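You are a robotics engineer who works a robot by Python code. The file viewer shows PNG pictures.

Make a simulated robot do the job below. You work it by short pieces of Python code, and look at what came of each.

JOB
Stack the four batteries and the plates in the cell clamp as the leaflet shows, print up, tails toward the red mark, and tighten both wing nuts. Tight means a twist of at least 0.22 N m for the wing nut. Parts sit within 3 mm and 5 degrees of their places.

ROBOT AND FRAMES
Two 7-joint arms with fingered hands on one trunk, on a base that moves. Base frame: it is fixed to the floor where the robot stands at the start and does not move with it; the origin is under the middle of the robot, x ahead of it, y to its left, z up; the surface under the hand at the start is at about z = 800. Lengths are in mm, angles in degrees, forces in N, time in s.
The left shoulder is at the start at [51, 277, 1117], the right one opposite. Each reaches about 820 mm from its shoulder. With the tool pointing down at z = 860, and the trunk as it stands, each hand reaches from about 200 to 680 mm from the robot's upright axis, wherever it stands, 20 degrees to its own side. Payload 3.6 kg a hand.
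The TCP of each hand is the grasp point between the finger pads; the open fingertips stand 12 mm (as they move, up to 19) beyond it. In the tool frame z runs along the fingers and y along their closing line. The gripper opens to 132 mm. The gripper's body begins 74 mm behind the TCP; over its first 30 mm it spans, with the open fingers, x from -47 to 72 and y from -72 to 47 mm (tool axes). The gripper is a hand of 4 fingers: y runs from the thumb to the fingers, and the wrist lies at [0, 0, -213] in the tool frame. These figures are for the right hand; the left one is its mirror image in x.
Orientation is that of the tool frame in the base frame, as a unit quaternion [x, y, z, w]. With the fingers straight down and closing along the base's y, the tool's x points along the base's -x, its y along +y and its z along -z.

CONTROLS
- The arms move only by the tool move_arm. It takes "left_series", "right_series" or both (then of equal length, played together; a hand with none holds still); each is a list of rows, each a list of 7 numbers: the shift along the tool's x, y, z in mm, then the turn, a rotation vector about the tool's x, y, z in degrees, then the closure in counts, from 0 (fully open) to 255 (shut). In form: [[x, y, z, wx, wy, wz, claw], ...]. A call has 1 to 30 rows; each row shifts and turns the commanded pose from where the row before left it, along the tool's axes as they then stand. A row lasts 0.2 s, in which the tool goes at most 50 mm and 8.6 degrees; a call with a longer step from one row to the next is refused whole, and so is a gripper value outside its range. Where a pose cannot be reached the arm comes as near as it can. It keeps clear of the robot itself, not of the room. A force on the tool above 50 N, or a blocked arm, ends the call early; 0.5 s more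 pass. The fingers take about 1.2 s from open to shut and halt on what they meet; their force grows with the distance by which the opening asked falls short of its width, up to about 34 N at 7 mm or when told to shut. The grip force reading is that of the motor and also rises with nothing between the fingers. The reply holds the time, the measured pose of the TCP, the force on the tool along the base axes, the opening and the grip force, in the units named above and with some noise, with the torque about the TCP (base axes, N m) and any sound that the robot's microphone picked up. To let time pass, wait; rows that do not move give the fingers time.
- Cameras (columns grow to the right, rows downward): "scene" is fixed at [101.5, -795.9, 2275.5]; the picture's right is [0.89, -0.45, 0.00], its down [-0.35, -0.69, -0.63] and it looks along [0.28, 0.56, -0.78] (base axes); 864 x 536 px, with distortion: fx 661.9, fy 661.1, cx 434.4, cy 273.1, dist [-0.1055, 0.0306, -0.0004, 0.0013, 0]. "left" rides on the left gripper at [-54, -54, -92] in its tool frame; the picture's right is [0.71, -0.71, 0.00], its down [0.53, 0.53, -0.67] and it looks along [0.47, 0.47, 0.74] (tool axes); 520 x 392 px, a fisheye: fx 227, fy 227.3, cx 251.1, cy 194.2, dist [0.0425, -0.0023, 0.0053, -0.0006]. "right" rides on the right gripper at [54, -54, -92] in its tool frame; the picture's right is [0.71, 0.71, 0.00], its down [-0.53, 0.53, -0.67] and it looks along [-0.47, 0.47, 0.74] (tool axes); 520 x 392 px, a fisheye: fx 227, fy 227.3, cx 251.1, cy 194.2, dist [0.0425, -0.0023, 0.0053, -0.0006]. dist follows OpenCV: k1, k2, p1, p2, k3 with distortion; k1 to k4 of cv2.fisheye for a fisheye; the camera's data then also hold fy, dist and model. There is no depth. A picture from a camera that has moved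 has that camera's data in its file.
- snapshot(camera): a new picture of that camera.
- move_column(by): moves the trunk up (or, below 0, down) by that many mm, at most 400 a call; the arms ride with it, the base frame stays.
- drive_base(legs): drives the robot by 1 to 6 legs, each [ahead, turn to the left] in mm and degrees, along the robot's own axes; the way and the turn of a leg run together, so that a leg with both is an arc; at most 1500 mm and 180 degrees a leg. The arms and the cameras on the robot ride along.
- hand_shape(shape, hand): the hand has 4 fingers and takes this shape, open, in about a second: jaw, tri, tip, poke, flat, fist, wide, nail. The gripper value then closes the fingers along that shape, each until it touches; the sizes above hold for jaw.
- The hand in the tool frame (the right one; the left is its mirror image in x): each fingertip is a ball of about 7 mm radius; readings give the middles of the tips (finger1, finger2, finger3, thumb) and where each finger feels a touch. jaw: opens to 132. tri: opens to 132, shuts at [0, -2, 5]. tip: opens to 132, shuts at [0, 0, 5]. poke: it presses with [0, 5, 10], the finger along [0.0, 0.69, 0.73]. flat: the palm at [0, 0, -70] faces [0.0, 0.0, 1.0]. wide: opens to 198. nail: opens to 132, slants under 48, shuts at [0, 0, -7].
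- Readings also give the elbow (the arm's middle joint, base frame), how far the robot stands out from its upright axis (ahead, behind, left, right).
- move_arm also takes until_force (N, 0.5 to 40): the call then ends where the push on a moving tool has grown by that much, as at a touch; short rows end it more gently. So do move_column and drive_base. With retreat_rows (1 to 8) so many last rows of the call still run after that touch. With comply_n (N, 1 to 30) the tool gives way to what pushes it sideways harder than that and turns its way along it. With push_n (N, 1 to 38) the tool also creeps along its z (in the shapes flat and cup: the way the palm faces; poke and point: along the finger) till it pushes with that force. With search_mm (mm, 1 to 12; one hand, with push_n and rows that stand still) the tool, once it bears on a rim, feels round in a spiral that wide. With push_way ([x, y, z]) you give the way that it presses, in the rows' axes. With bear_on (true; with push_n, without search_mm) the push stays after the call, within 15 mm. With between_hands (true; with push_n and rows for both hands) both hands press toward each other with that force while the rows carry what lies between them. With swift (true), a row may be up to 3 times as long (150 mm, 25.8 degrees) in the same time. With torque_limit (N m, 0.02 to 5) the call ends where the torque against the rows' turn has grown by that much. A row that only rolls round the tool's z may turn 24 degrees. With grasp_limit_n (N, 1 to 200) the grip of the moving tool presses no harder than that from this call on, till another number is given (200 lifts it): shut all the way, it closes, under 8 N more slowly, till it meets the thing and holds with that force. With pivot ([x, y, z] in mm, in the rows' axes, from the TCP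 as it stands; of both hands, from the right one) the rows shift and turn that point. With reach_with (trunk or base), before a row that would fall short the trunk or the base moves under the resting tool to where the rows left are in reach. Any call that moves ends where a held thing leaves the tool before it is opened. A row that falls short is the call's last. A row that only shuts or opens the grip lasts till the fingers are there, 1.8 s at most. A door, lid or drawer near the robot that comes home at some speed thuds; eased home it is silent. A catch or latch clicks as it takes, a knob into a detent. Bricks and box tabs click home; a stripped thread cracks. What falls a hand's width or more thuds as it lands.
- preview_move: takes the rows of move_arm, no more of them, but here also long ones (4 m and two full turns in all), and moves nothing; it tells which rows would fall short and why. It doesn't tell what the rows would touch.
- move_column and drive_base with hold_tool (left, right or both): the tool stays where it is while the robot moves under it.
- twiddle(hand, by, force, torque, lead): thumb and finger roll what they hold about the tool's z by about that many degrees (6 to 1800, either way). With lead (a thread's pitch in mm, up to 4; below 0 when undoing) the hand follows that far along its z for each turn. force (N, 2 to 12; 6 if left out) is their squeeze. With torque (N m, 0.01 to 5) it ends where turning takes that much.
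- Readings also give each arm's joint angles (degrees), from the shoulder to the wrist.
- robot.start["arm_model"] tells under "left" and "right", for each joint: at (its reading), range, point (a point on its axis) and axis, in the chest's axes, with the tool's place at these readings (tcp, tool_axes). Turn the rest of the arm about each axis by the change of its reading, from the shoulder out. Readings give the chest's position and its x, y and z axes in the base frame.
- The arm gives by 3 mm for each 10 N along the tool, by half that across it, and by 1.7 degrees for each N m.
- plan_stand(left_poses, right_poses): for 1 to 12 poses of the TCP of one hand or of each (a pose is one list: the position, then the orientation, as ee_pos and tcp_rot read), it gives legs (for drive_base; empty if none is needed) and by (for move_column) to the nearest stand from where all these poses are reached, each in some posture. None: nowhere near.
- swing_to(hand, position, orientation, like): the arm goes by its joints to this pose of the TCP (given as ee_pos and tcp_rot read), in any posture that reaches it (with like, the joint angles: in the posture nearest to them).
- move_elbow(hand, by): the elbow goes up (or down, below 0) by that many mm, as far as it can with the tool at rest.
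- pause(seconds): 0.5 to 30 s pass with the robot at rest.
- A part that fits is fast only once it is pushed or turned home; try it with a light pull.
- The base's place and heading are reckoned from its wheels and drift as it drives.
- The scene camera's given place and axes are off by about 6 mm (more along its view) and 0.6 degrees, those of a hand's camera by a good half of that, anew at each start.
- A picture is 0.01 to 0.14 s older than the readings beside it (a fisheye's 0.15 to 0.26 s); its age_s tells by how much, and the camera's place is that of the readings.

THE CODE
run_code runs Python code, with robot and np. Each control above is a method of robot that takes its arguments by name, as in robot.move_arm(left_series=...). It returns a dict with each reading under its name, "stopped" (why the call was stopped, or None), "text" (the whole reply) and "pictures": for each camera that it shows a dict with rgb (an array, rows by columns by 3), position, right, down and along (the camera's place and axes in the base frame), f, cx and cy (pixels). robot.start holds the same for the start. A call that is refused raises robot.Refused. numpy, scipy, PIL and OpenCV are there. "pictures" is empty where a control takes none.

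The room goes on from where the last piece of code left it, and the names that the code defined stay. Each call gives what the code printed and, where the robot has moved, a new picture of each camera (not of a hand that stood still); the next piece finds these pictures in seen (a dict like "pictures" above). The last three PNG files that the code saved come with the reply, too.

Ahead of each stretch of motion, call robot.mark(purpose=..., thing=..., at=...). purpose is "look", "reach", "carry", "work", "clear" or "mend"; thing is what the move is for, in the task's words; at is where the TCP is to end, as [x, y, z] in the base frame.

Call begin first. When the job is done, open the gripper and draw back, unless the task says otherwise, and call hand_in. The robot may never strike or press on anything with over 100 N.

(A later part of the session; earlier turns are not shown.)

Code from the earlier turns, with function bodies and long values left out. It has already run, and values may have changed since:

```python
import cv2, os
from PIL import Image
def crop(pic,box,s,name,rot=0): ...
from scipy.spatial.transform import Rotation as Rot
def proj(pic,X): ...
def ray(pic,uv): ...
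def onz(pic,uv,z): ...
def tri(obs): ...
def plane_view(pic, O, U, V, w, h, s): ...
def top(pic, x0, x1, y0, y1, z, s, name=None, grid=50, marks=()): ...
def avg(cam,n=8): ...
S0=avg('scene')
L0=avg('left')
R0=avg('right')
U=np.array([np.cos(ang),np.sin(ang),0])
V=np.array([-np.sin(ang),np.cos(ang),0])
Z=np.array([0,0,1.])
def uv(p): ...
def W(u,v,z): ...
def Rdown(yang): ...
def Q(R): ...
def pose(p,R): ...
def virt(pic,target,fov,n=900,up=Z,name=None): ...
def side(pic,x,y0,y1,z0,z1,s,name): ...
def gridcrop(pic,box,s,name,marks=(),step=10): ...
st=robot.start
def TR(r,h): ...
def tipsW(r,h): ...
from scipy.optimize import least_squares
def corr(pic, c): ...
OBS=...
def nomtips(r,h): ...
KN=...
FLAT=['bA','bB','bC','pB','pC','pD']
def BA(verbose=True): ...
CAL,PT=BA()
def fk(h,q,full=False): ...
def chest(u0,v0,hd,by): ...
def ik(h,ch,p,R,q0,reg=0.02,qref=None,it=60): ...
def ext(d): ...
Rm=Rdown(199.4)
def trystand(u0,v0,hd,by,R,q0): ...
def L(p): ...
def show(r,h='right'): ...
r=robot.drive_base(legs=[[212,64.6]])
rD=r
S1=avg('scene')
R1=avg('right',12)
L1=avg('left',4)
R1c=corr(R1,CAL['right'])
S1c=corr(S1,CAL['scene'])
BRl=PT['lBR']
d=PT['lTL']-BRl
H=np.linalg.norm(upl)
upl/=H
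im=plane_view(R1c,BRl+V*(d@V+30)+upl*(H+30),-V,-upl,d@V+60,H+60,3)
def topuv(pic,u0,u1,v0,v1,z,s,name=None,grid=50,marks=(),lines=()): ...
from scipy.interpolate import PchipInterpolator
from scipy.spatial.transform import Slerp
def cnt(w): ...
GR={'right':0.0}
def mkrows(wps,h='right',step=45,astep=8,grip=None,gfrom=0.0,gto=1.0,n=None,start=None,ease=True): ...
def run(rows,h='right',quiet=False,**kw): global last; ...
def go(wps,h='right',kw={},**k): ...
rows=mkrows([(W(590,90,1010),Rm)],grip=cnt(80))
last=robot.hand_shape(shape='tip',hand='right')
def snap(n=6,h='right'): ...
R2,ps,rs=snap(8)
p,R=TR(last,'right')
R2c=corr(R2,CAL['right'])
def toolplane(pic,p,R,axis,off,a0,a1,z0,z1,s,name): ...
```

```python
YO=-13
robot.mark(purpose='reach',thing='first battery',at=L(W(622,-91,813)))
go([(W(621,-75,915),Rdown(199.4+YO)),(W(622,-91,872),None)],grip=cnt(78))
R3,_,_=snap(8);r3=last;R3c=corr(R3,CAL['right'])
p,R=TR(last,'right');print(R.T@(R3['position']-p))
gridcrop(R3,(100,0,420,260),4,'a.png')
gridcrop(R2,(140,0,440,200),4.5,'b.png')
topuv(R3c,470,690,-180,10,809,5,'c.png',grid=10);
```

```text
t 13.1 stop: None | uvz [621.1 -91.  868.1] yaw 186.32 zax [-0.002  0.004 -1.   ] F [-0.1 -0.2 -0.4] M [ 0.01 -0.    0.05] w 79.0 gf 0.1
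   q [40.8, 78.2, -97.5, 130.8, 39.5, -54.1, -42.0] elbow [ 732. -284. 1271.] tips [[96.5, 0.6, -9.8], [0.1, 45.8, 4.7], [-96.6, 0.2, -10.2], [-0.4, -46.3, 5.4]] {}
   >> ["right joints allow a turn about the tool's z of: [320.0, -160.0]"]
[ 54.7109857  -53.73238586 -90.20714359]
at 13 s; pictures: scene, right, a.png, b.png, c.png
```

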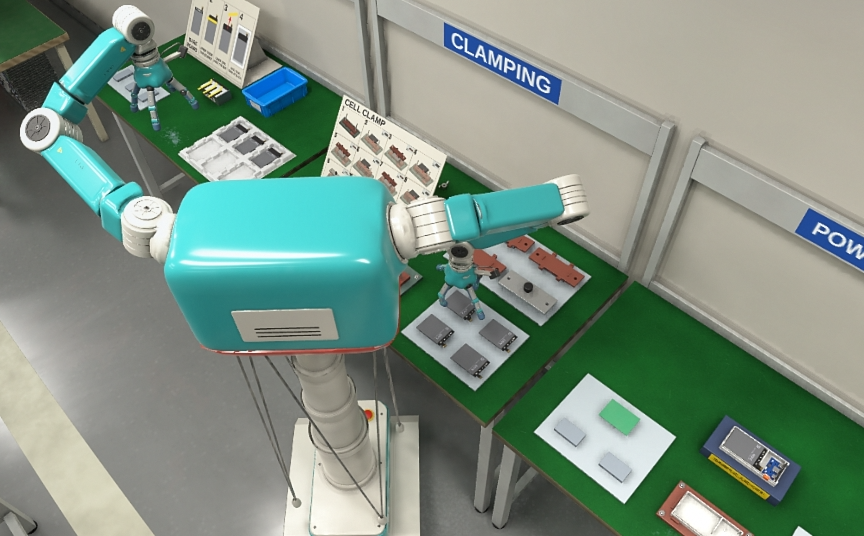

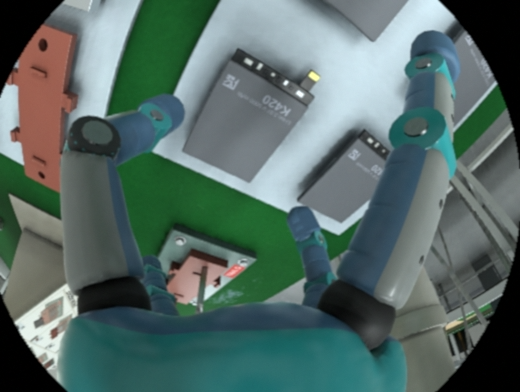

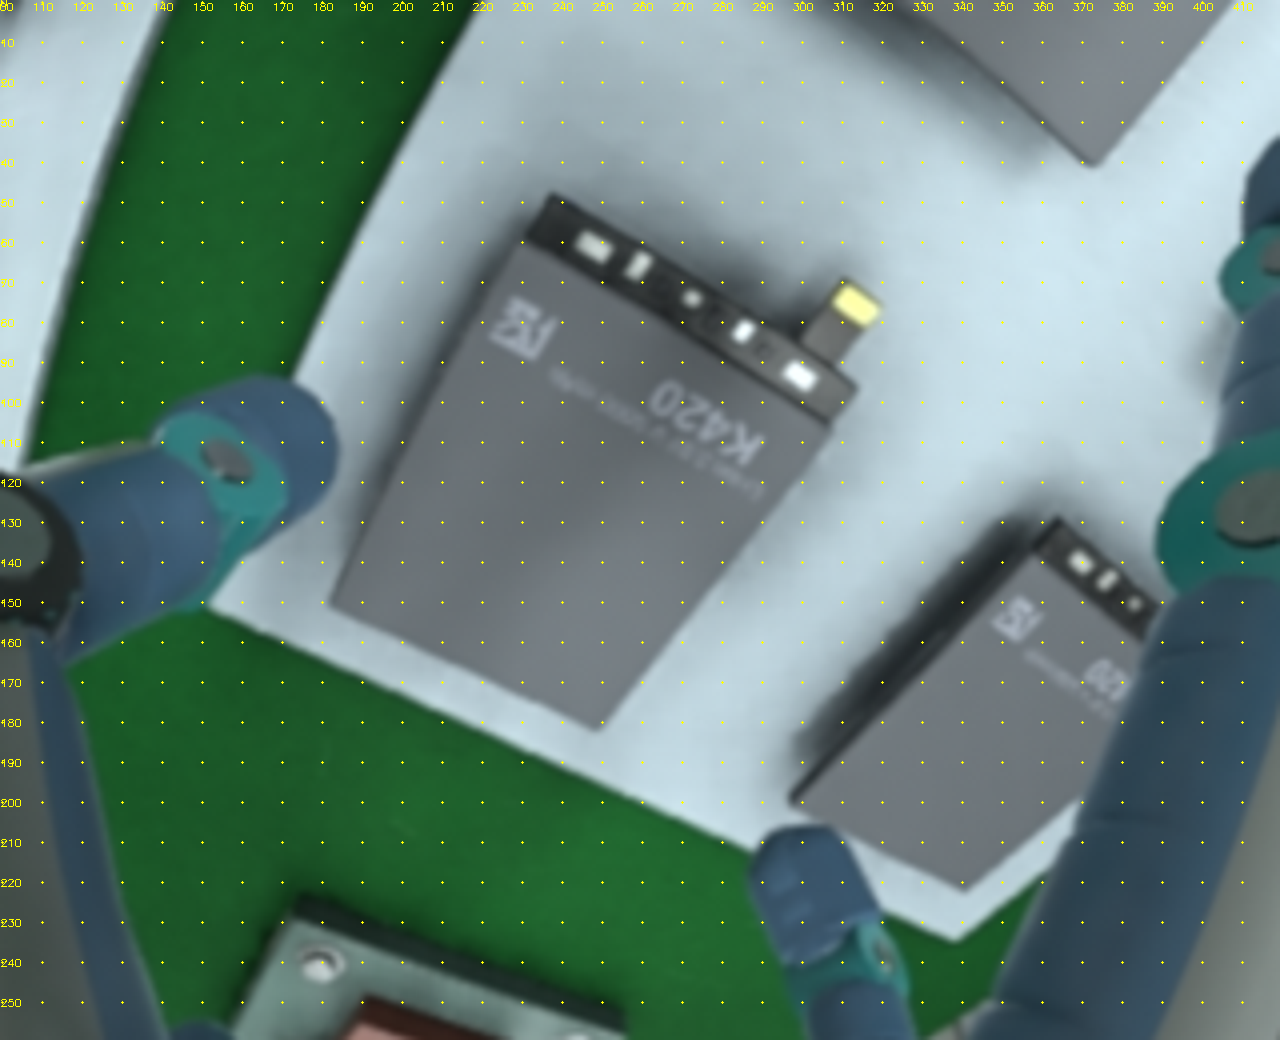

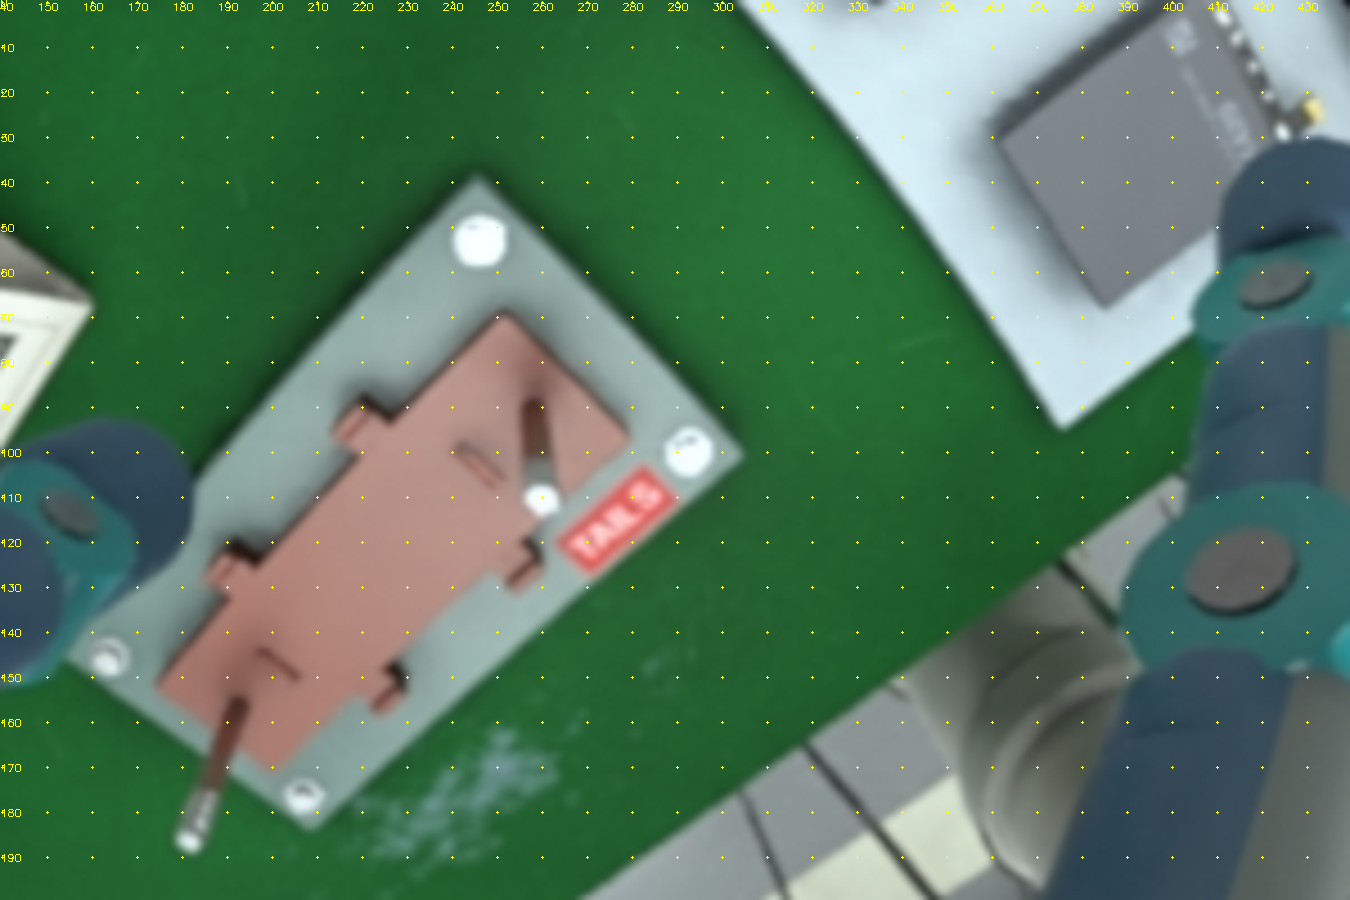

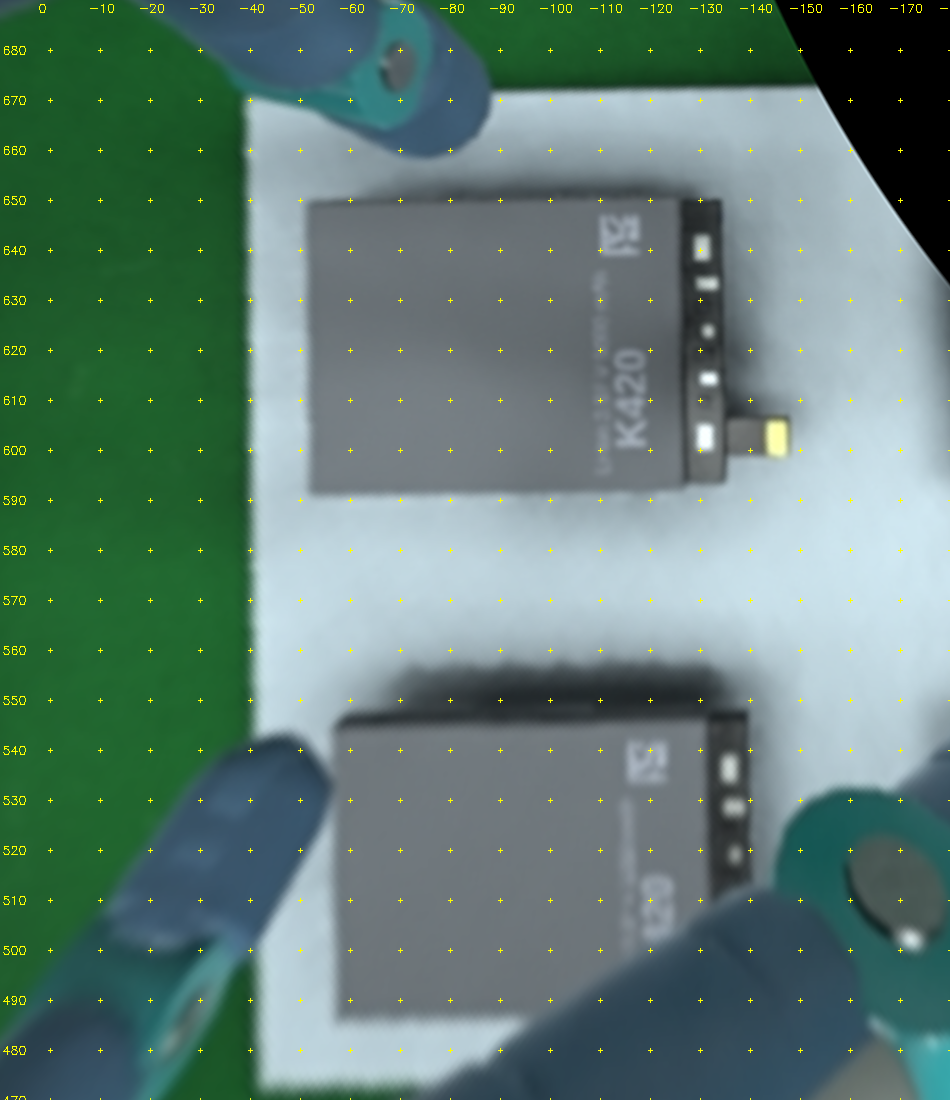

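```python
gridcrop(R3,(150,215,270,325),9,'a.png')
gridcrop(R1,(200,0,310,70),10,'b.png')
gridcrop(S1,(395,205,600,400),6,'c.png')
```

```text
at 13 s; pictures: a.png, b.png, c.png
```

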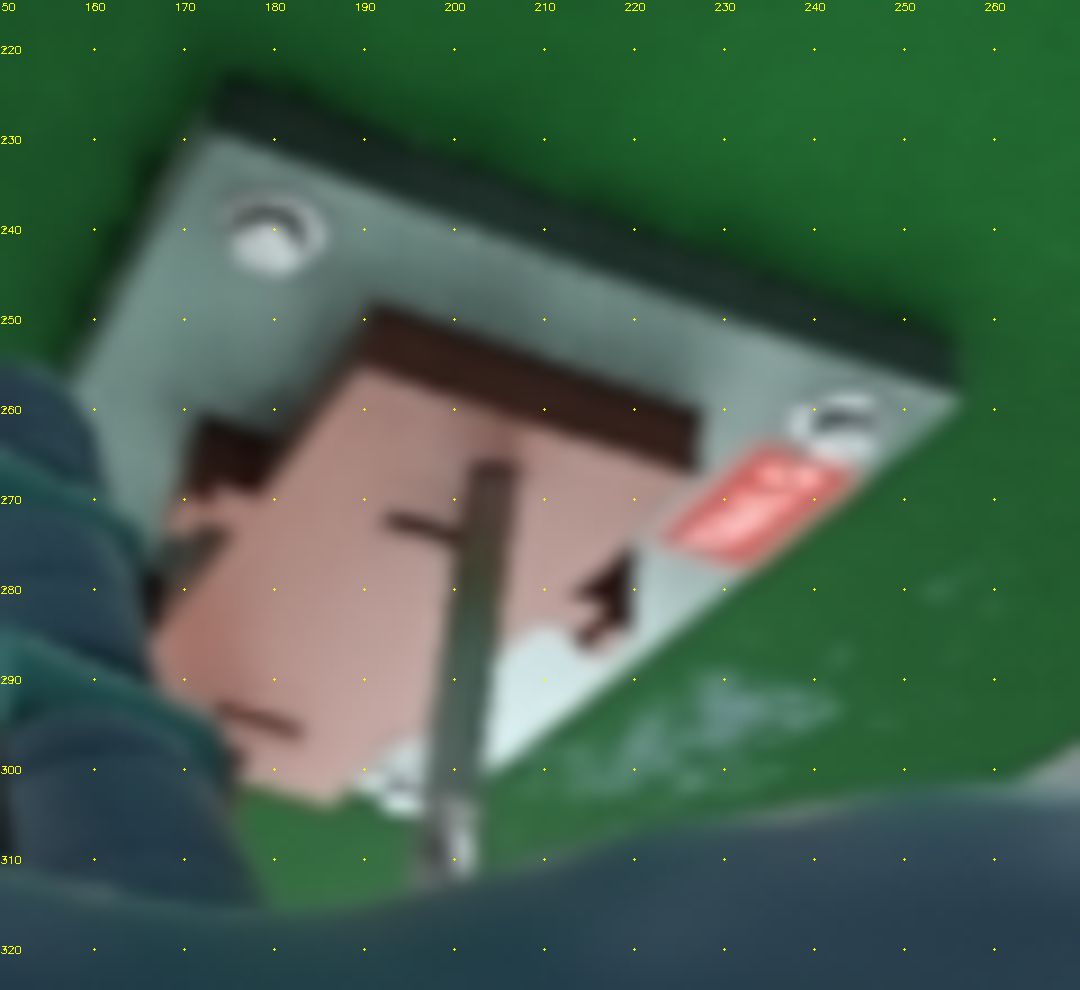

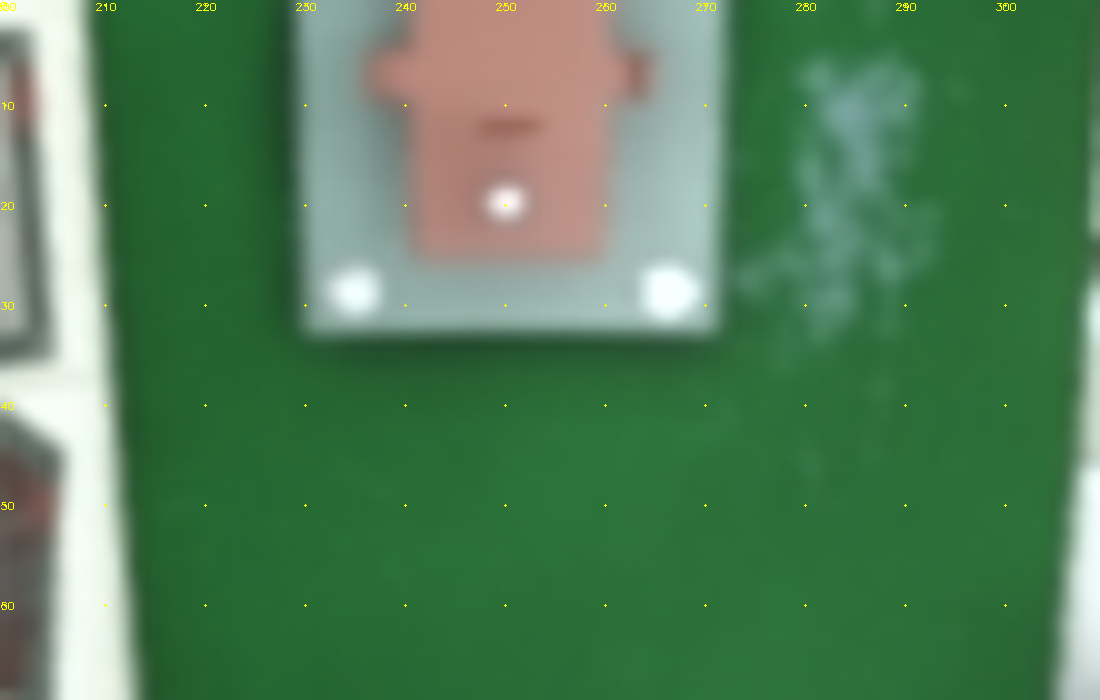

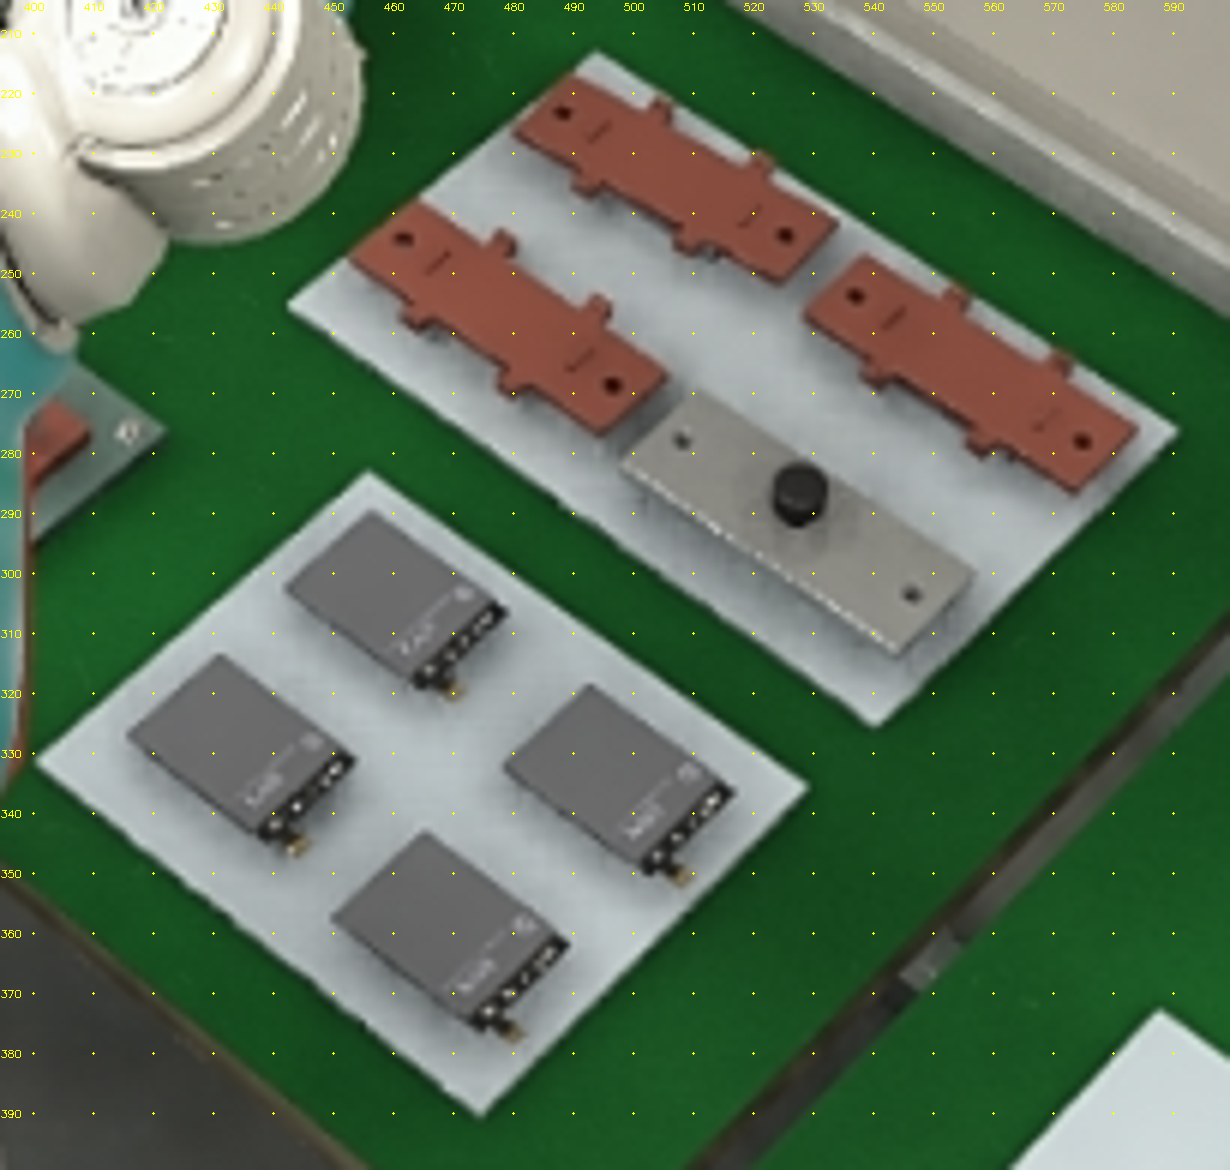

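```python
for k in ('p2L','p3L','estop'): OBS.pop(k)
OBS['B3FL']=OBS.pop('b2FL');OBS['B3NL']=OBS.pop('b2NL');OBS['B1FL']=OBS.pop('b1FL');OBS['B2FL']=OBS.pop('b3FL')
def add(k,**d):
    for n,o in d.items(): OBS.setdefault(n,{})[k]=o
add('R2',cFR=(245.5,38),cNR=(305,100.5),cNL=(208.5,184),sFR=(246,53),sNR=(292.5,99.7),sNL=(207,176.5),sFL=(163.5,146),tails=(276.5,115),boltR=(259.7,110.5),boltL=(181.5,186.5),
    bbR=(258,90),qFR=(251.5,68.5),qNR=(279.5,96.5),qFL=(174,152),qNL=(200,171),lBR=(160.5,67),bA=(375.3,95.3),B0FL=(361,30.5),B0NL=(385,68),B0g=(431,24))
add('R3',bD=(151,151),bA=(338,235),B2FL=(182,150.3),B2NL=(248.7,182.3),B2FR=(237.3,47.3),B2g=(313.7,75.7),B0FL=(297,201),B0NL=(340.7,222.3),B0FR=(364,129),B3NL=(372.7,41.3),
    cFR=(172.3,228.7),cNR=(256.3,258.7),sFR=(180,240.5),sNR=(242.7,262),tails=(233.5,270.7),qFR=(189.3,254.7),qNR=(227,267.3),qNL=(186.5,304),bbR=(204.3,267.3))
add('R1',cFL=(229.7,33),cNL=(271.7,33),sFL=(235,28.7),sNL=(266.3,28.7),boltL=(250,19.7),qFL=(240.7,25.5),qNL=(260,25.5))
add('S0',bD=(455.8,282.7),pA=(442,255.2),B2NL=(441.8,302.5),B2FR=(479.3,306),B2g=(470,320),B0FL=(431,313.3),B0NL=(415.5,326.8),B0FR=(453.7,330.7),B0g=(443.7,345.5),cFR=(422.3,276),sFR=(415.8,276.3),qFR=(409.5,276.5))
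add('R0',bD=(262,188),pA=(284.5,210.5),cFR=(298.5,186.5),sFR=(305,185.5))
FLAT+=['bD','pA']
PIC={'S0':(S0,'scene',0),'R0':(R0,'right',0),'L0':(L0,'left',0),'R1':(R1,'right',1),'R2':(R2,'right',1),'R3':(R3,'right',1)}
CAMOFF=np.array([54,-54,-92.]);
MC=np.array([R0['right'],R0['down'],R0['along']]).T
MC=np.array([[.70711,.70711,0],[-.52598,.52598,-.66835],[-.47260,.47260,.74385]]).T
print(np.array([TR(r_,'right')[1].T@np.array([p_['right'],p_['down'],p_['along']]).T for r_,p_ in((st,R0),(rD,R1),(r3,R3))]).mean(0).T)
def toolpose(pic):
    M=np.array([pic['right'],pic['down'],pic['along']]).T;R=M@MC.T;u_,_,vt=np.linalg.svd(R);R=u_@vt
    return np.asarray(pic['position'])-R@CAMOFF,R
p,R=toolpose(R0);trr=p+np.array([[72.5,0,5],[0,72.5,5],[-72.5,0,5],[0,-72.5,5]])@R.T
KN=[k for k in KN if k[0]!='R0']+[('R0',x,o) for x,o in zip(trr,[(368,75.5),(322,236),(169,235),(118.5,77.5)])]
def rigid(pic,rv,t,c=np.zeros(3)):
    R=Rot.from_rotvec(np.radians(rv)).as_matrix();q=dict(pic);q['position']=R@(pic['position']-c)+c+t
    for k in('right','down','along'):q[k]=R@pic[k]
    return q
from scipy.sparse import lil_matrix
def BA(verbose=True,only=None):
    names=[n for n in OBS if len(OBS[n])>1];cams=['scene','right','left'];keys=list(PIC);ne=max(v[2] for v in PIC.values())+1
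    idx={k:[i for i,n in enumerate(names) if k in OBS[n]] for k in keys};ob={k:np.array([OBS[names[i]][k] for i in idx[k]]) for k in keys}
    n0=19+3*ne+6*len(keys)
    def unpack(x):
        C=dict(zip(cams,x[:18].reshape(3,6)));E=x[19:19+3*ne].reshape(-1,3);J=x[19+3*ne:n0].reshape(-1,6);pc={};pk={}
        for k,j in zip(keys,J):
            p,c,e=PIC[k];q=corr(p,C[c]);pk[k]=q
            if c!='scene': q=rigid(q,j[:3],j[3:],q['position'])
            if e!=EP: q=rigid(q,[0,0,E[e,2]],np.r_[E[e,:2],0],np.array([500,200,0.]))
            pc[k]=q
        return C,E,J,pc,pk,x[n0:].reshape(-1,3)
    fl=[names.index(n) for n in FLAT]
    def res(x):
        C,E,J,pc,pk,X=unpack(x);r=[]
        for k in keys: r+=list(((proj(pc[k],X[idx[k]])-ob[k])/0.5).ravel())
        r+=list((X[fl,2]-x[18])/.3)
        for k,Xk,o in KN: r+=list((proj(pk[k],Xk)[0]-o)/(0.7 if k[0]=='S' else 1.2))
        r+=list(C['scene']/[.5,.5,.5,6,6,10])+list(C['right']/[.4,.4,.4,5,5,10])+list(C['left']/[.3,.3,.3,4,4,6])+[(x[18]-801)/5]+list((E/[30,30,3]).ravel())+list((J/[.1,.1,.1,.5,.5,.5]).ravel())
        return np.array(r)
    x=np.r_[CAL['scene'],CAL['right'],CAL['left'],801,np.zeros(3*ne+6*len(keys)),np.zeros(3*len(names))]
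    pc=unpack(x)[3]
    x[n0:]=np.array([tri([(pc[k],np.array(o)) for k,o in OBS[n].items()])[0] for n in names]).ravel()
    s=least_squares(res,x,loss='soft_l1',max_nfev=40,x_scale='jac')
    C,E,J,pc,pk,X=unpack(s.x);X=dict(zip(names,X))
    if verbose:
        print(s.cost,s.x[18],E.round(2));[print(c,C[c].round(2)) for c in C];print(dict(zip(keys,J.round(2).tolist())))
        for n in names:
            e={k:(proj(pc[k],X[n])[0]-o).round(1).tolist() for k,o in OBS[n].items()}
            if only is None or n in only: print(n,uv(X[n]).round(1),{k:v for k,v in e.items() if np.abs(v).max()>.8})
        print([(proj(pk[k],Xk)[0]-o).round(1).tolist() for k,Xk,o in KN])
    return C,X,pc
EP=1
import time;t=time.time();CAL,PT,PC=BA();print(time.time()-t)
```

```text
[[ 0.7078732   0.70630639 -0.00035322]
 [-0.52585206  0.52670644 -0.66793726]
 [-0.47157117  0.47299025  0.74424571]]
49.69908858236228 797.8831944539679 [[-8.12 -3.14 -0.01]
 [-0.   -0.   -0.  ]]
scene [-0.34 -0.67  0.38  3.52  2.77 -2.68]
right [-0.06  0.1  -0.1   3.7   2.1  11.5 ]
left [-0.03 -0.26  0.04 -1.28 -1.59  3.46]
{'S0': [0.0, -0.0, 0.0, -0.0, -0.0, -0.0], 'R0': [-0.02, 0.04, 0.03, -0.02, -0.01, 0.0], 'L0': [-0.0, -0.03, -0.04, 0.13, -0.01, -0.03], 'R1': [0.02, -0.02, -0.01, 0.03, 0.03, 0.0], 'R2': [-0.02, 0.01, 0.03, -0.17, -0.29, -2.9], 'R3': [0.04, 0.03, -0.04, 0.13, 0.24, 4.06]}
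bA [454.1 -29.1 797.8] {}
bB [ 457.7 -291.6  797.9] {}
bC [ 680.5 -288.8  797.9] {}
pB [ 725.  -290.5  797.9] {}
pC [ 959.2 -290.4  797.9] {}
pD [958.8  74.1 797.9] {}
lfoot [870.1 151.8 804.4] {}
lBR [683.  154.4 797.9] {}
lTL [ 820.4  574.8 1063.4] {}
cNR [515.7  55.9 802.3] {}
cFL [625.8 258.1 803.6] {}
cNL [514.5 257.3 803.4] {}
sNR [527.9  68.  804.5] {}
sNL [527.4 245.8 804.9] {}
sFL [611.9 245.5 806. ] {}
tails [525.9  98.  803.5] {}
boltR [570.   90.8 876.9] {'R0': [0.7, 1.0], 'R2': [0.2, -1.8]}
boltL [570.5 223.1 885.2] {}
nut [930.  260.1 813.8] {}
tL [ 777.9 -131.3  818.1] {}
tR [ 781.6 -264.6  818.3] {}
knob [ 781.6 -197.   835.2] {}
p1L [782.5  47.4 817. ] {}
p1R [783.3 -85.4 812.3] {}
p2R [912.2 -85.3 816.1] {}
p3R [ 909.3 -266.6  814.1] {}
B3FL [ 649.6 -186.4  808.4] {}
B3NL [ 587.9 -187.6  810.9] {}
B1FL [ 541.3 -184.7  807.5] {}
B2FL [651.7 -51.2 812.7] {}
cFR [626.3  56.  802.9] {}
sFR [612.7  68.2 805.6] {}
bbR [571.4  89.1 816.8] {}
qFR [595.9  76.2 814.2] {}
qNR [546.4  76.  814.7] {}
qFL [595.1 237.3 815.1] {}
qNL [545.1 237.1 816. ] {}
B0FL [545.9 -55.7 812.3] {}
B0NL [486.7 -56.7 812.1] {}
B0g [ 496.9 -151.   810.2] {}
bD [675.6 -26.7 797.9] {}
B2NL [592.9 -50.7 811.7] {}
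B2FR [ 652.4 -134.4  813.7] {}
B2g [ 603.3 -145.4  809.4] {}
B0FR [ 547.6 -139.   810.8] {}
pA [724.6  73.2 797.9] {}
[[-0.3, 1.0], [1.7, 0.1], [0.6, -0.3], [0.7, -0.6], [-1.6, 0.3], [0.4, -0.1], [0.3, 0.7], [0.9, 0.7], [-1.2, -0.3], [0.0, -0.2], [-0.3, -0.0], [0.2, 0.4], [0.1, -0.1]]
16.917783498764038
at 13 s; pictures: none, as the robot has not moved
```

```python
R4,ps,rs=snap(6)
print(rs[0]['text'],rs[0]['taken'],[q['age_s'] for q in ps])
print(uv(toolpose(R3)[0]),uv(toolpose(R4)[0]),uv(toolpose(R2)[0]))
g=lambda p:cv2.cvtColor(p['rgb'],cv2.COLOR_RGB2GRAY)
pts=np.float32([OBS[n]['R3'] for n in OBS if 'R3' in OBS[n]]).reshape(-1,1,2)
q,s_,e_=cv2.calcOpticalFlowPyrLK(g(R3),g(R4),pts,None,winSize=(15,15));print((q-pts).reshape(-1,2).round(2))
print(seen['right']['position'],R3['position'],R4['position'],r3['right_ee_pos'],r3['chest position'],r3['chest axes'],rD['chest position'])
p,R=fk('right',r3['right_joint angles']);print(np.array(r3['chest position'])+np.array(r3['chest axes']).T@p)
```

```text
taken  [0.241, 0.241, 0.241, 0.241, 0.241, 0.241]
[620.54082783 -91.76573626 866.21061162] [620.54082783 -91.76573626 866.21061162] [ 589.87992914   90.49633867 1012.09600134]
[[-0.01 -0.06]
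 [-0.11  0.02]
 [-0.09  0.02]
 [ 0.02 -0.04]
 [ 0.06  0.15]
 [-0.11  0.14]
 [ 0.04  0.07]
 [-0.03  0.02]
 [ 0.01  0.03]
 [-0.02  0.03]
 [ 0.05  0.05]
 [ 0.1  -0.03]
 [-0.1   0.  ]
 [-0.09  0.1 ]
 [ 0.11 -0.01]
 [ 0.04  0.18]
 [-0.04 -0.14]
 [ 0.07  0.01]
 [ 0.08 -0.15]]
[675.7  71.8 958. ] [675.7  71.8 958. ] [675.7  71.8 958. ] [616.0, 120.5, 868.1] [208.7, 89.1, 1316.6] [[0.4273, 0.9041, -0.0024], [-0.9041, 0.4273, 0.0], [0.001, 0.0021, 1.0]] [208.0, 87.9, 1315.7]
[615.61851501 120.62869234 869.74706468]
at 13 s; pictures: none, as the robot has not moved
```

```python
last=robot.pause(seconds=0.5);show(last)
R4,ps,rs=snap(8);print(uv(toolpose(R4)[0]))
def track(a,b,pts,win=15):
    pts=np.float32(pts).reshape(-1,1,2)
    q,s_,e_=cv2.calcOpticalFlowPyrLK(g(a),g(b),pts,None,winSize=(win,win));return q.reshape(-1,2)
nm=[n for n in OBS if 'R3' in OBS[n]];q=track(R3,R4,[OBS[n]['R3'] for n in nm])
print((q-np.array([OBS[n]['R3'] for n in nm])).round(1).tolist())
```

```text
t 13.6 stop: None | uvz [621.1 -90.8 868.6] yaw 186.32 zax [-0.002  0.004 -1.   ] F [-0.4 -0.4  0.3] M [ 0.01  0.01 -0.02] w 79.0 gf 0.0
   q [40.8, 78.2, -97.4, 130.8, 39.5, -54.2, -42.0] elbow [ 732. -284. 1271.] tips [[96.5, 0.6, -9.8], [0.1, 45.8, 4.7], [-96.6, 0.2, -10.2], [-0.4, -46.3, 5.4]] {}
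[620.58667256 -91.64589232 866.65788732]
[[0.9, 5.6], [-0.4, 5.4], [-0.6, 5.5], [-0.7, 5.3], [4.9, 2.7], [-3.2, 6.1], [-1.5, 5.4], [-1.3, 5.8], [-0.9, 5.6], [-1.3, 5.6], [-0.8, 5.4], [-0.8, 4.0], [0.5, -1.5], [0.8, 6.2], [-3.7, 4.9], [-0.2, 6.5], [-1.4, 2.7], [1.9, 3.9], [3.2, 5.4]]
at 14 s; pictures: scene
```

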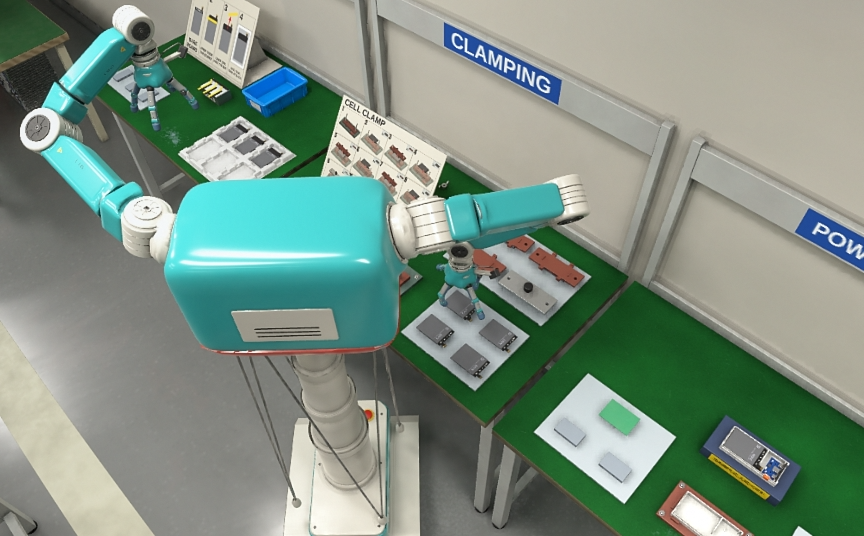

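```python
r4=last
for n,o in zip(nm,q): OBS[n]['R4']=tuple(o);OBS[n].pop('R3')
PIC.pop('R3');PIC['R4']=(R4,'right',1)
for r_,p_ in((st,R0),(rD,R1),(r4,R4)):
    p,R=TR(r_,'right');p2,R2_=toolpose(p_);print((p2-p).round(1),Rot.from_matrix(R2_@R.T).as_rotvec(degrees=True).round(2))
for r_,p_ in((st,L0),(rD,L1)):
    p,R=TR(r_,'left');print((p_['position']-R@np.array([-54,-54,-92])-p).round(1))
CAL,PT,PC=BA()
gridcrop(R4,(100,0,420,320),3.6,'a.png',[OBS[n]['R4'] for n in nm])
```

```text
[-0.  -2.   0.5] [-0.02 -0.04  0.13]
[ 0.4  0.4 -0.3] [-0.06  0.03 -0.01]
[-0.2 -1.  -1.9] [-0.08 -0.08  0.04]
[-0.7  1.   0.1]
[1.9 1.  1. ]
45.046590722503 801.2155188058575 [[-7.14 -1.57  0.03]
 [ 0.    0.   -0.  ]]
scene [-0.28 -0.66  0.37  2.9   4.09  3.2 ]
right [-0.03  0.11 -0.12  3.68  2.11 11.66]
left [ 0.06 -0.16  0.14 -1.36 -1.32  3.12]
{'S0': [0.0, 0.0, 0.0, -0.0, -0.0, -0.0], 'R0': [0.06, 0.0, 0.02, 0.01, 0.09, 0.24], 'L0': [-0.03, -0.02, -0.04, 0.08, -0.14, 0.05], 'R1': [-0.02, -0.05, -0.01, 0.09, -0.04, -0.0], 'R2': [0.0, 0.03, 0.04, -0.2, -0.11, -1.29], 'R4': [-0.01, -0.04, -0.05, 0.11, 0.15, 0.15]}
bA [455.1 -28.5 801.2] {}
bB [ 459.  -289.6  801.2] {}
bC [ 680.5 -286.7  801.2] {}
pB [ 724.9 -288.3  801.2] {}
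pC [ 958.  -288.   801.2] {}
pD [957.5  74.6 801.2] {}
lfoot [869.5 152.2 807.2] {}
lBR [682.6 154.1 801.1] {}
lTL [ 822.2  577.2 1061.7] {}
cNR [516.5  56.1 806. ] {}
cFL [625.7 257.  806.9] {}
cNL [515.2 256.3 806.7] {}
sNR [528.6  68.2 808.3] {}
sNL [528.  244.9 808.1] {}
sFL [611.9 244.5 809.3] {}
tails [526.7  97.9 807.4] {}
boltR [570.5  90.9 879.6] {'R0': [0.8, 1.1], 'R2': [0.1, -1.8]}
boltL [570.9 222.4 887.9] {}
nut [929.1 260.  816.7] {}
tL [ 777.9 -129.8  820.8] {}
tR [ 781.6 -262.5  820.9] {}
knob [ 781.5 -195.3  837.7] {}
p1L [782.3  48.1 819.7] {}
p1R [783.1 -84.2 815.1] {}
p2R [911.6 -83.9 818.8] {}
p3R [ 908.8 -264.4  816.7] {}
B3FL [ 650.1 -184.8  811.1] {}
B3NL [ 587.9 -186.7  815.1] {}
B1FL [ 542.3 -183.2  810.2] {}
B2FL [652.1 -49.9 815.6] {}
cFR [626.4  56.2 806.2] {}
sFR [612.8  68.3 809.6] {}
bbR [571.9  88.9 820.7] {}
qFR [596.3  76.3 817.9] {}
qNR [547.1  76.  818.3] {}
qFL [595.3 236.6 818.2] {}
qNL [545.7 236.2 819.4] {}
B0FL [545.3 -56.5 807.2] {'R2': [-1.4, -0.4], 'S0': [0.2, 2.4]}
B0NL [487.7 -55.8 815.7] {}
B0g [ 497.8 -149.7  813.1] {}
bD [676.3 -26.  801.2] {}
B2NL [592.9 -50.5 815.5] {}
B2FR [ 652.5 -133.6  817.3] {}
B2g [ 603.4 -144.5  813.1] {}
B0FR [ 548.  -138.3  814.6] {}
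pA [724.2  73.4 801.2] {}
[[-0.4, 0.9], [1.5, 0.0], [0.5, -0.3], [0.7, -0.3], [-1.3, 0.5], [0.5, 0.1], [0.2, 0.7], [0.5, 0.4], [-2.0, -0.4], [0.2, -0.3], [-0.2, 0.2], [0.1, 0.5], [-0.0, -0.2]]
at 14 s; pictures: a.png
```

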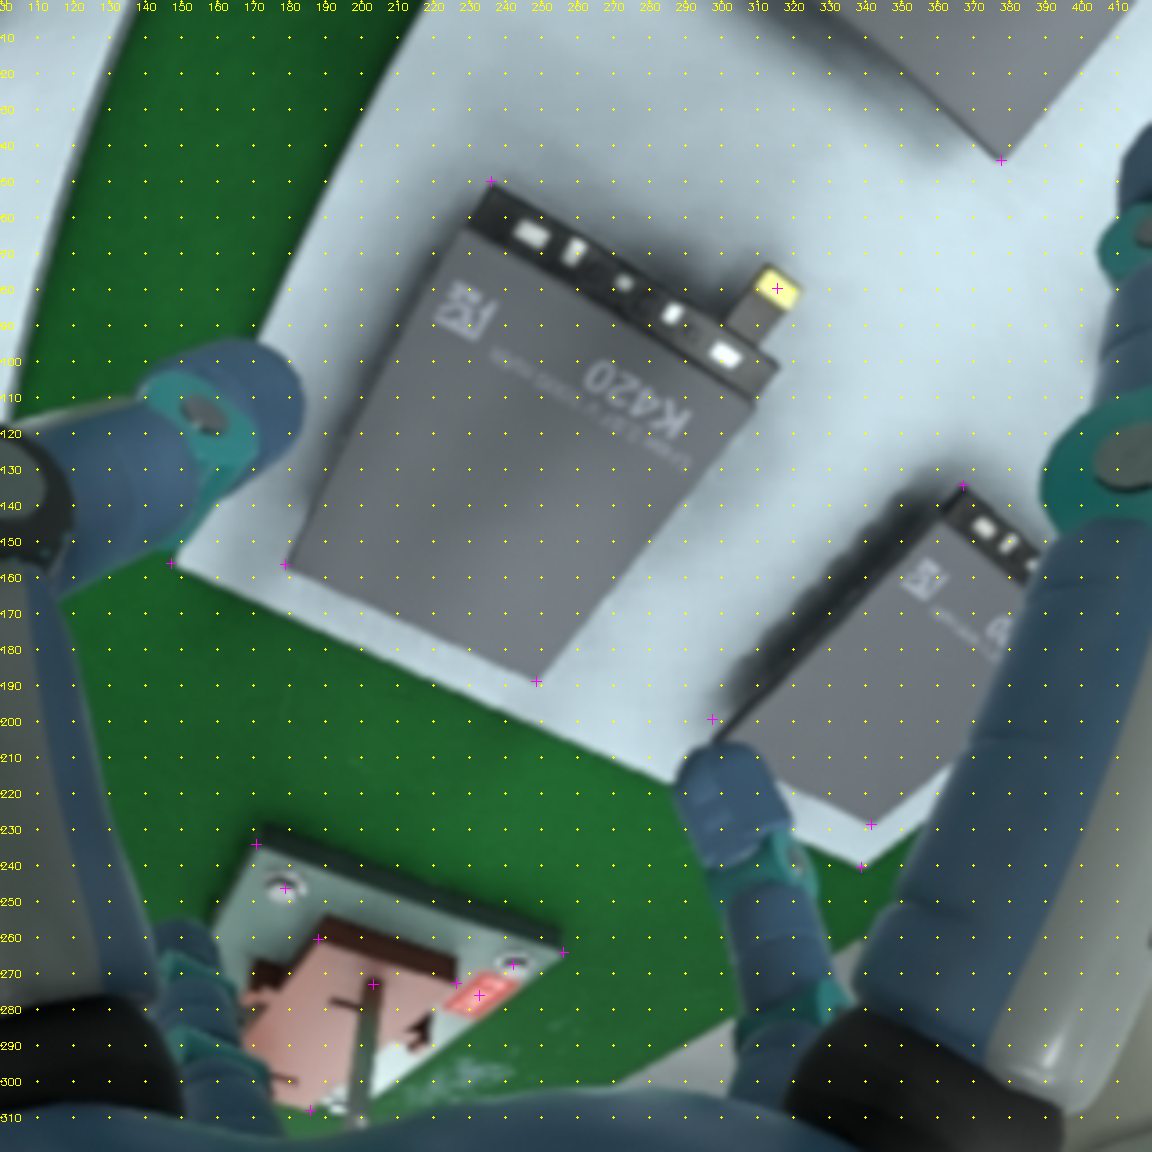

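```python
OBS['B0FL'].pop('R4')
from scipy.ndimage import map_coordinates,gaussian_filter1d
def cc(pic): return corr(pic,CAL['right'])
def place(pts,ps):
    a=np.radians(ps[2]);c,s=np.cos(a),np.sin(a);pts=np.atleast_2d(pts)
    u=ps[0]+c*pts[:,0]-s*pts[:,1];v=ps[1]+s*pts[:,0]+c*pts[:,1]
    return u[:,None]*U+v[:,None]*V+(ps[3]+pts[:,2])[:,None]*Z
def edgefit(pic,segs,ps,free=(0,1,2),rng=(5,3,2),verbose=True,placef=None,thr=4):
    # segs: list of (a,b) in object frame; ps=(u,v,yaw,z,...)
    placef=placef or place
    ps=np.array(ps,float);img=pic['rgb'].astype(float)
    Pm=[];Dm=[];sid=[]
    for k,(a,b) in enumerate(segs):
        a=np.array(a,float);b=np.array(b,float);n=max(2,int(np.linalg.norm(b-a)/2))
        for t in (np.arange(n)+.5)/n: Pm.append(a+(b-a)*t);Dm.append((b-a)/np.linalg.norm(b-a));sid.append(k)
    Pm=np.array(Pm);Dm=np.array(Dm);sid=np.array(sid)
    for R_ in rng:
        x=proj(pic,placef(Pm,ps));t=proj(pic,placef(Pm+.5*Dm,ps))-x;t/=np.linalg.norm(t,axis=1,keepdims=True);nn=np.c_[-t[:,1],t[:,0]]
        s=np.arange(-R_-1,R_+1.01,.1);xy=x[:,None]+nn[:,None]*s[None,:,None]
        prof=np.stack([map_coordinates(img[...,c],[xy[...,1],xy[...,0]],order=3,mode='nearest') for c in range(3)],-1)
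        gr=np.linalg.norm(gaussian_filter1d(prof,5,axis=1,order=1,mode='nearest'),axis=-1)*10
        gr=gr[:,10:-10];i=gr.argmax(1);off=s[10:-10][i];ok=(i>0)&(i<gr.shape[1]-1)&(gr.max(1)>thr)&(x[:,0]>3)&(x[:,1]>3)&(x[:,0]<img.shape[1]-3)&(x[:,1]<img.shape[0]-3)
        tgt=x+nn*off[:,None]
        def res(d):
            q=ps.copy();q[list(free)]+=d;return ((proj(pic,placef(Pm,q))-tgt)*nn).sum(1)[ok]
        sol=least_squares(res,np.zeros(len(free)),loss='cauchy',f_scale=.4);ps[list(free)]+=sol.x
    if verbose:
        e=sol.fun;print('fit',ps.round(2),'n',ok.sum(),'/',len(ok),'med',np.median(abs(e)).round(2),[round(float(np.median(e[sid[ok]==k])),1) if (sid[ok]==k).any() else None for k in range(len(segs))])
    return ps
def overlay(pic,items,box=None,s=4,name='a.png',placef=None):
    box=box or (0,0,pic['rgb'].shape[1],pic['rgb'].shape[0])
    im=Image.fromarray(pic['rgb']).crop(box);im=np.array(im.resize((int(im.width*s),int(im.height*s)),Image.BICUBIC))
    for j,(segs,ps) in enumerate(items):
        for a,b in segs:
            X=(placef or place)(np.linspace(a,b,12),ps);x=(proj(pic,X)-box[:2]+.5)*s
            cv2.polylines(im,[np.round(x*8).astype(np.int32)],False,[(255,255,0),(0,255,255),(255,0,255)][j%3],1,cv2.LINE_AA,3)
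    Image.fromarray(im).save(name)
R4c=cc(R4)
print(uv(onz(R4c,[[179,156.6],[248.5,189.3],[236.3,50.3],[316.3,102],[228.5,63],[309.5,112.5]],815.5)).round(1))
def batsegs(w=29.5,l=41.5): return [((w,-33,0),(w,l-1,0)),((-w,-33,0),(-w,l-1,0)),((-w+1,l,0),(w-1,l,0)),((-10,-l,0),(w-2,-l,0))]
BS=batsegs()
b=edgefit(R4c,BS,(622.5,-92,0.5,815.5))
overlay(R4c,[(BS,b)],(150,30,350,210),5)
```

```text
[[ 651.6  -50.   815.5]
 [ 592.3  -50.1  815.5]
 [ 651.9 -133.4  815.5]
 [ 594.5 -133.8  815.5]
 [ 652.  -124.8  815.5]
 [ 593.5 -125.7  815.5]]
fit [622.19 -91.12   0.85 815.5 ] n 106 / 118 med 0.12 [-0.2, 0.1, 0.1, -0.0]
at 14 s; pictures: a.png
```

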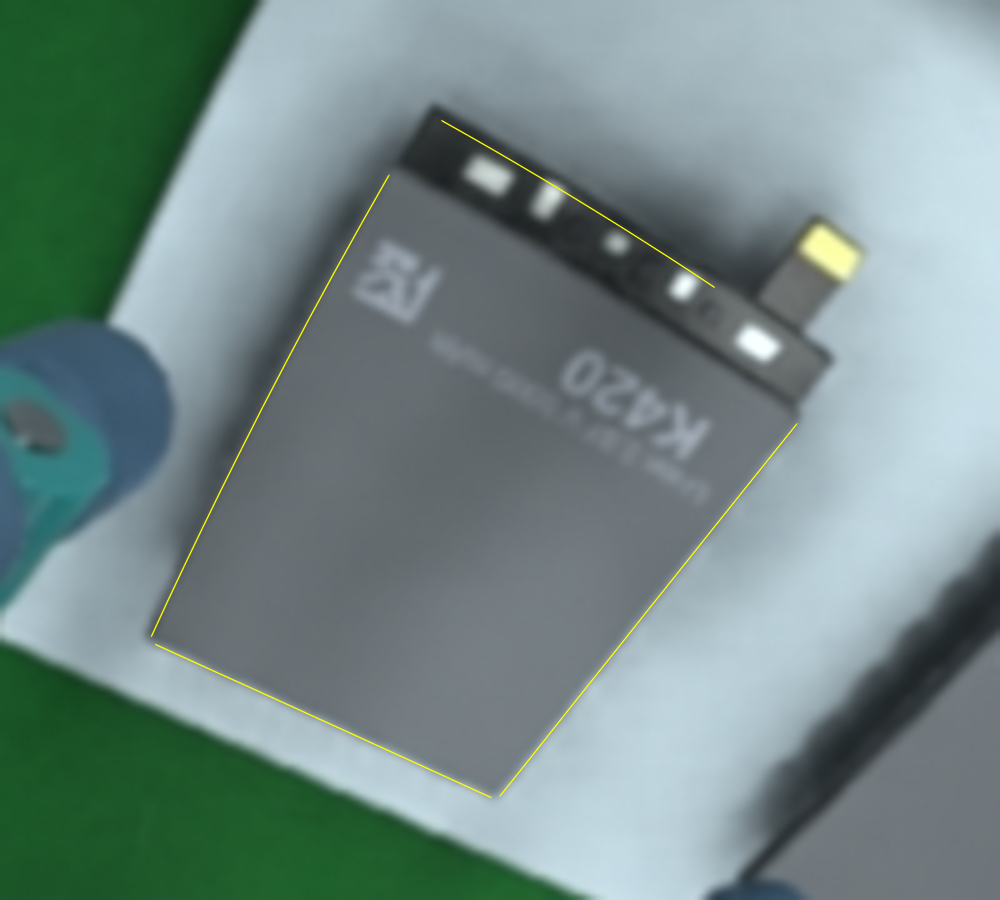

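```python
def cur(): return toolpose(robot.snapshot(camera='right')['pictures']['right'])
def still(n=2,gr=None): return [[0,0,0,0,0,0,GR['right'] if gr is None else gr] for i in range(n)]
def mv(wps,settle=2,kw={},tail=[],**k):
    rows=mkrows(wps,start=cur(),**k);rows+=tail;rows+=still(settle,rows[-1][6])
    r=run(rows,**kw);p,R=cur();print('   cam-derived',uv(p).round(1),round(np.degrees(np.arctan2(R[1,1],R[0,1]))%360,2));return r
def Ry(objyaw): return Rdown(199.4+objyaw+YO)
def batsegs(w=29.5,l=41.8): return [((w,-32,0),(w,l-1,0)),((-w,-32,0),(-w,l-1,0)),((-w+1,l,0),(w-1,l,0)),((-w+2,-33.4,0),(w-2,-33.4,0))]
BS=batsegs();b=edgefit(R4c,BS,b,rng=(2,2))
mv([(W(b[0],b[1]+.5,818.5),Ry(b[2]))],step=20)
R5,_,_=snap();R5c=cc(R5);b5=edgefit(R5c,BS,b,free=(0,1,2,3));overlay(R5c,[(BS,b5)],(100,60,400,310),4)
```

```text
fit [622.19 -91.62   0.81 815.5 ] n 126 / 127 med 0.2 [-0.2, 0.1, 0.2, -0.2]
t 14.9 stop: None | uvz [624.1 -90.4 818.9] yaw 187.22 zax [ 0.003  0.006 -1.   ] F [-0.2  0.5 -0.3] M [-0.    0.02 -0.01] w 79.0 gf 0.1
   q [37.0, 72.3, -98.1, 121.8, 35.7, -50.3, -42.5] elbow [ 727. -274. 1233.] tips [[96.5, 0.6, -9.8], [0.1, 45.8, 4.7], [-96.6, 0.2, -10.2], [-0.4, -46.3, 5.4]] {}
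   >> ["right joints allow a turn about the tool's z of: [320.0, -170.0]"]
   cam-derived [624.5 -91.  819. ] 187.29
fit [623.76 -91.36   0.62 816.28] n 126 / 127 med 0.2 [-0.3, 0.1, -0.1, 0.1]
at 15 s; pictures: scene, right, a.png
```

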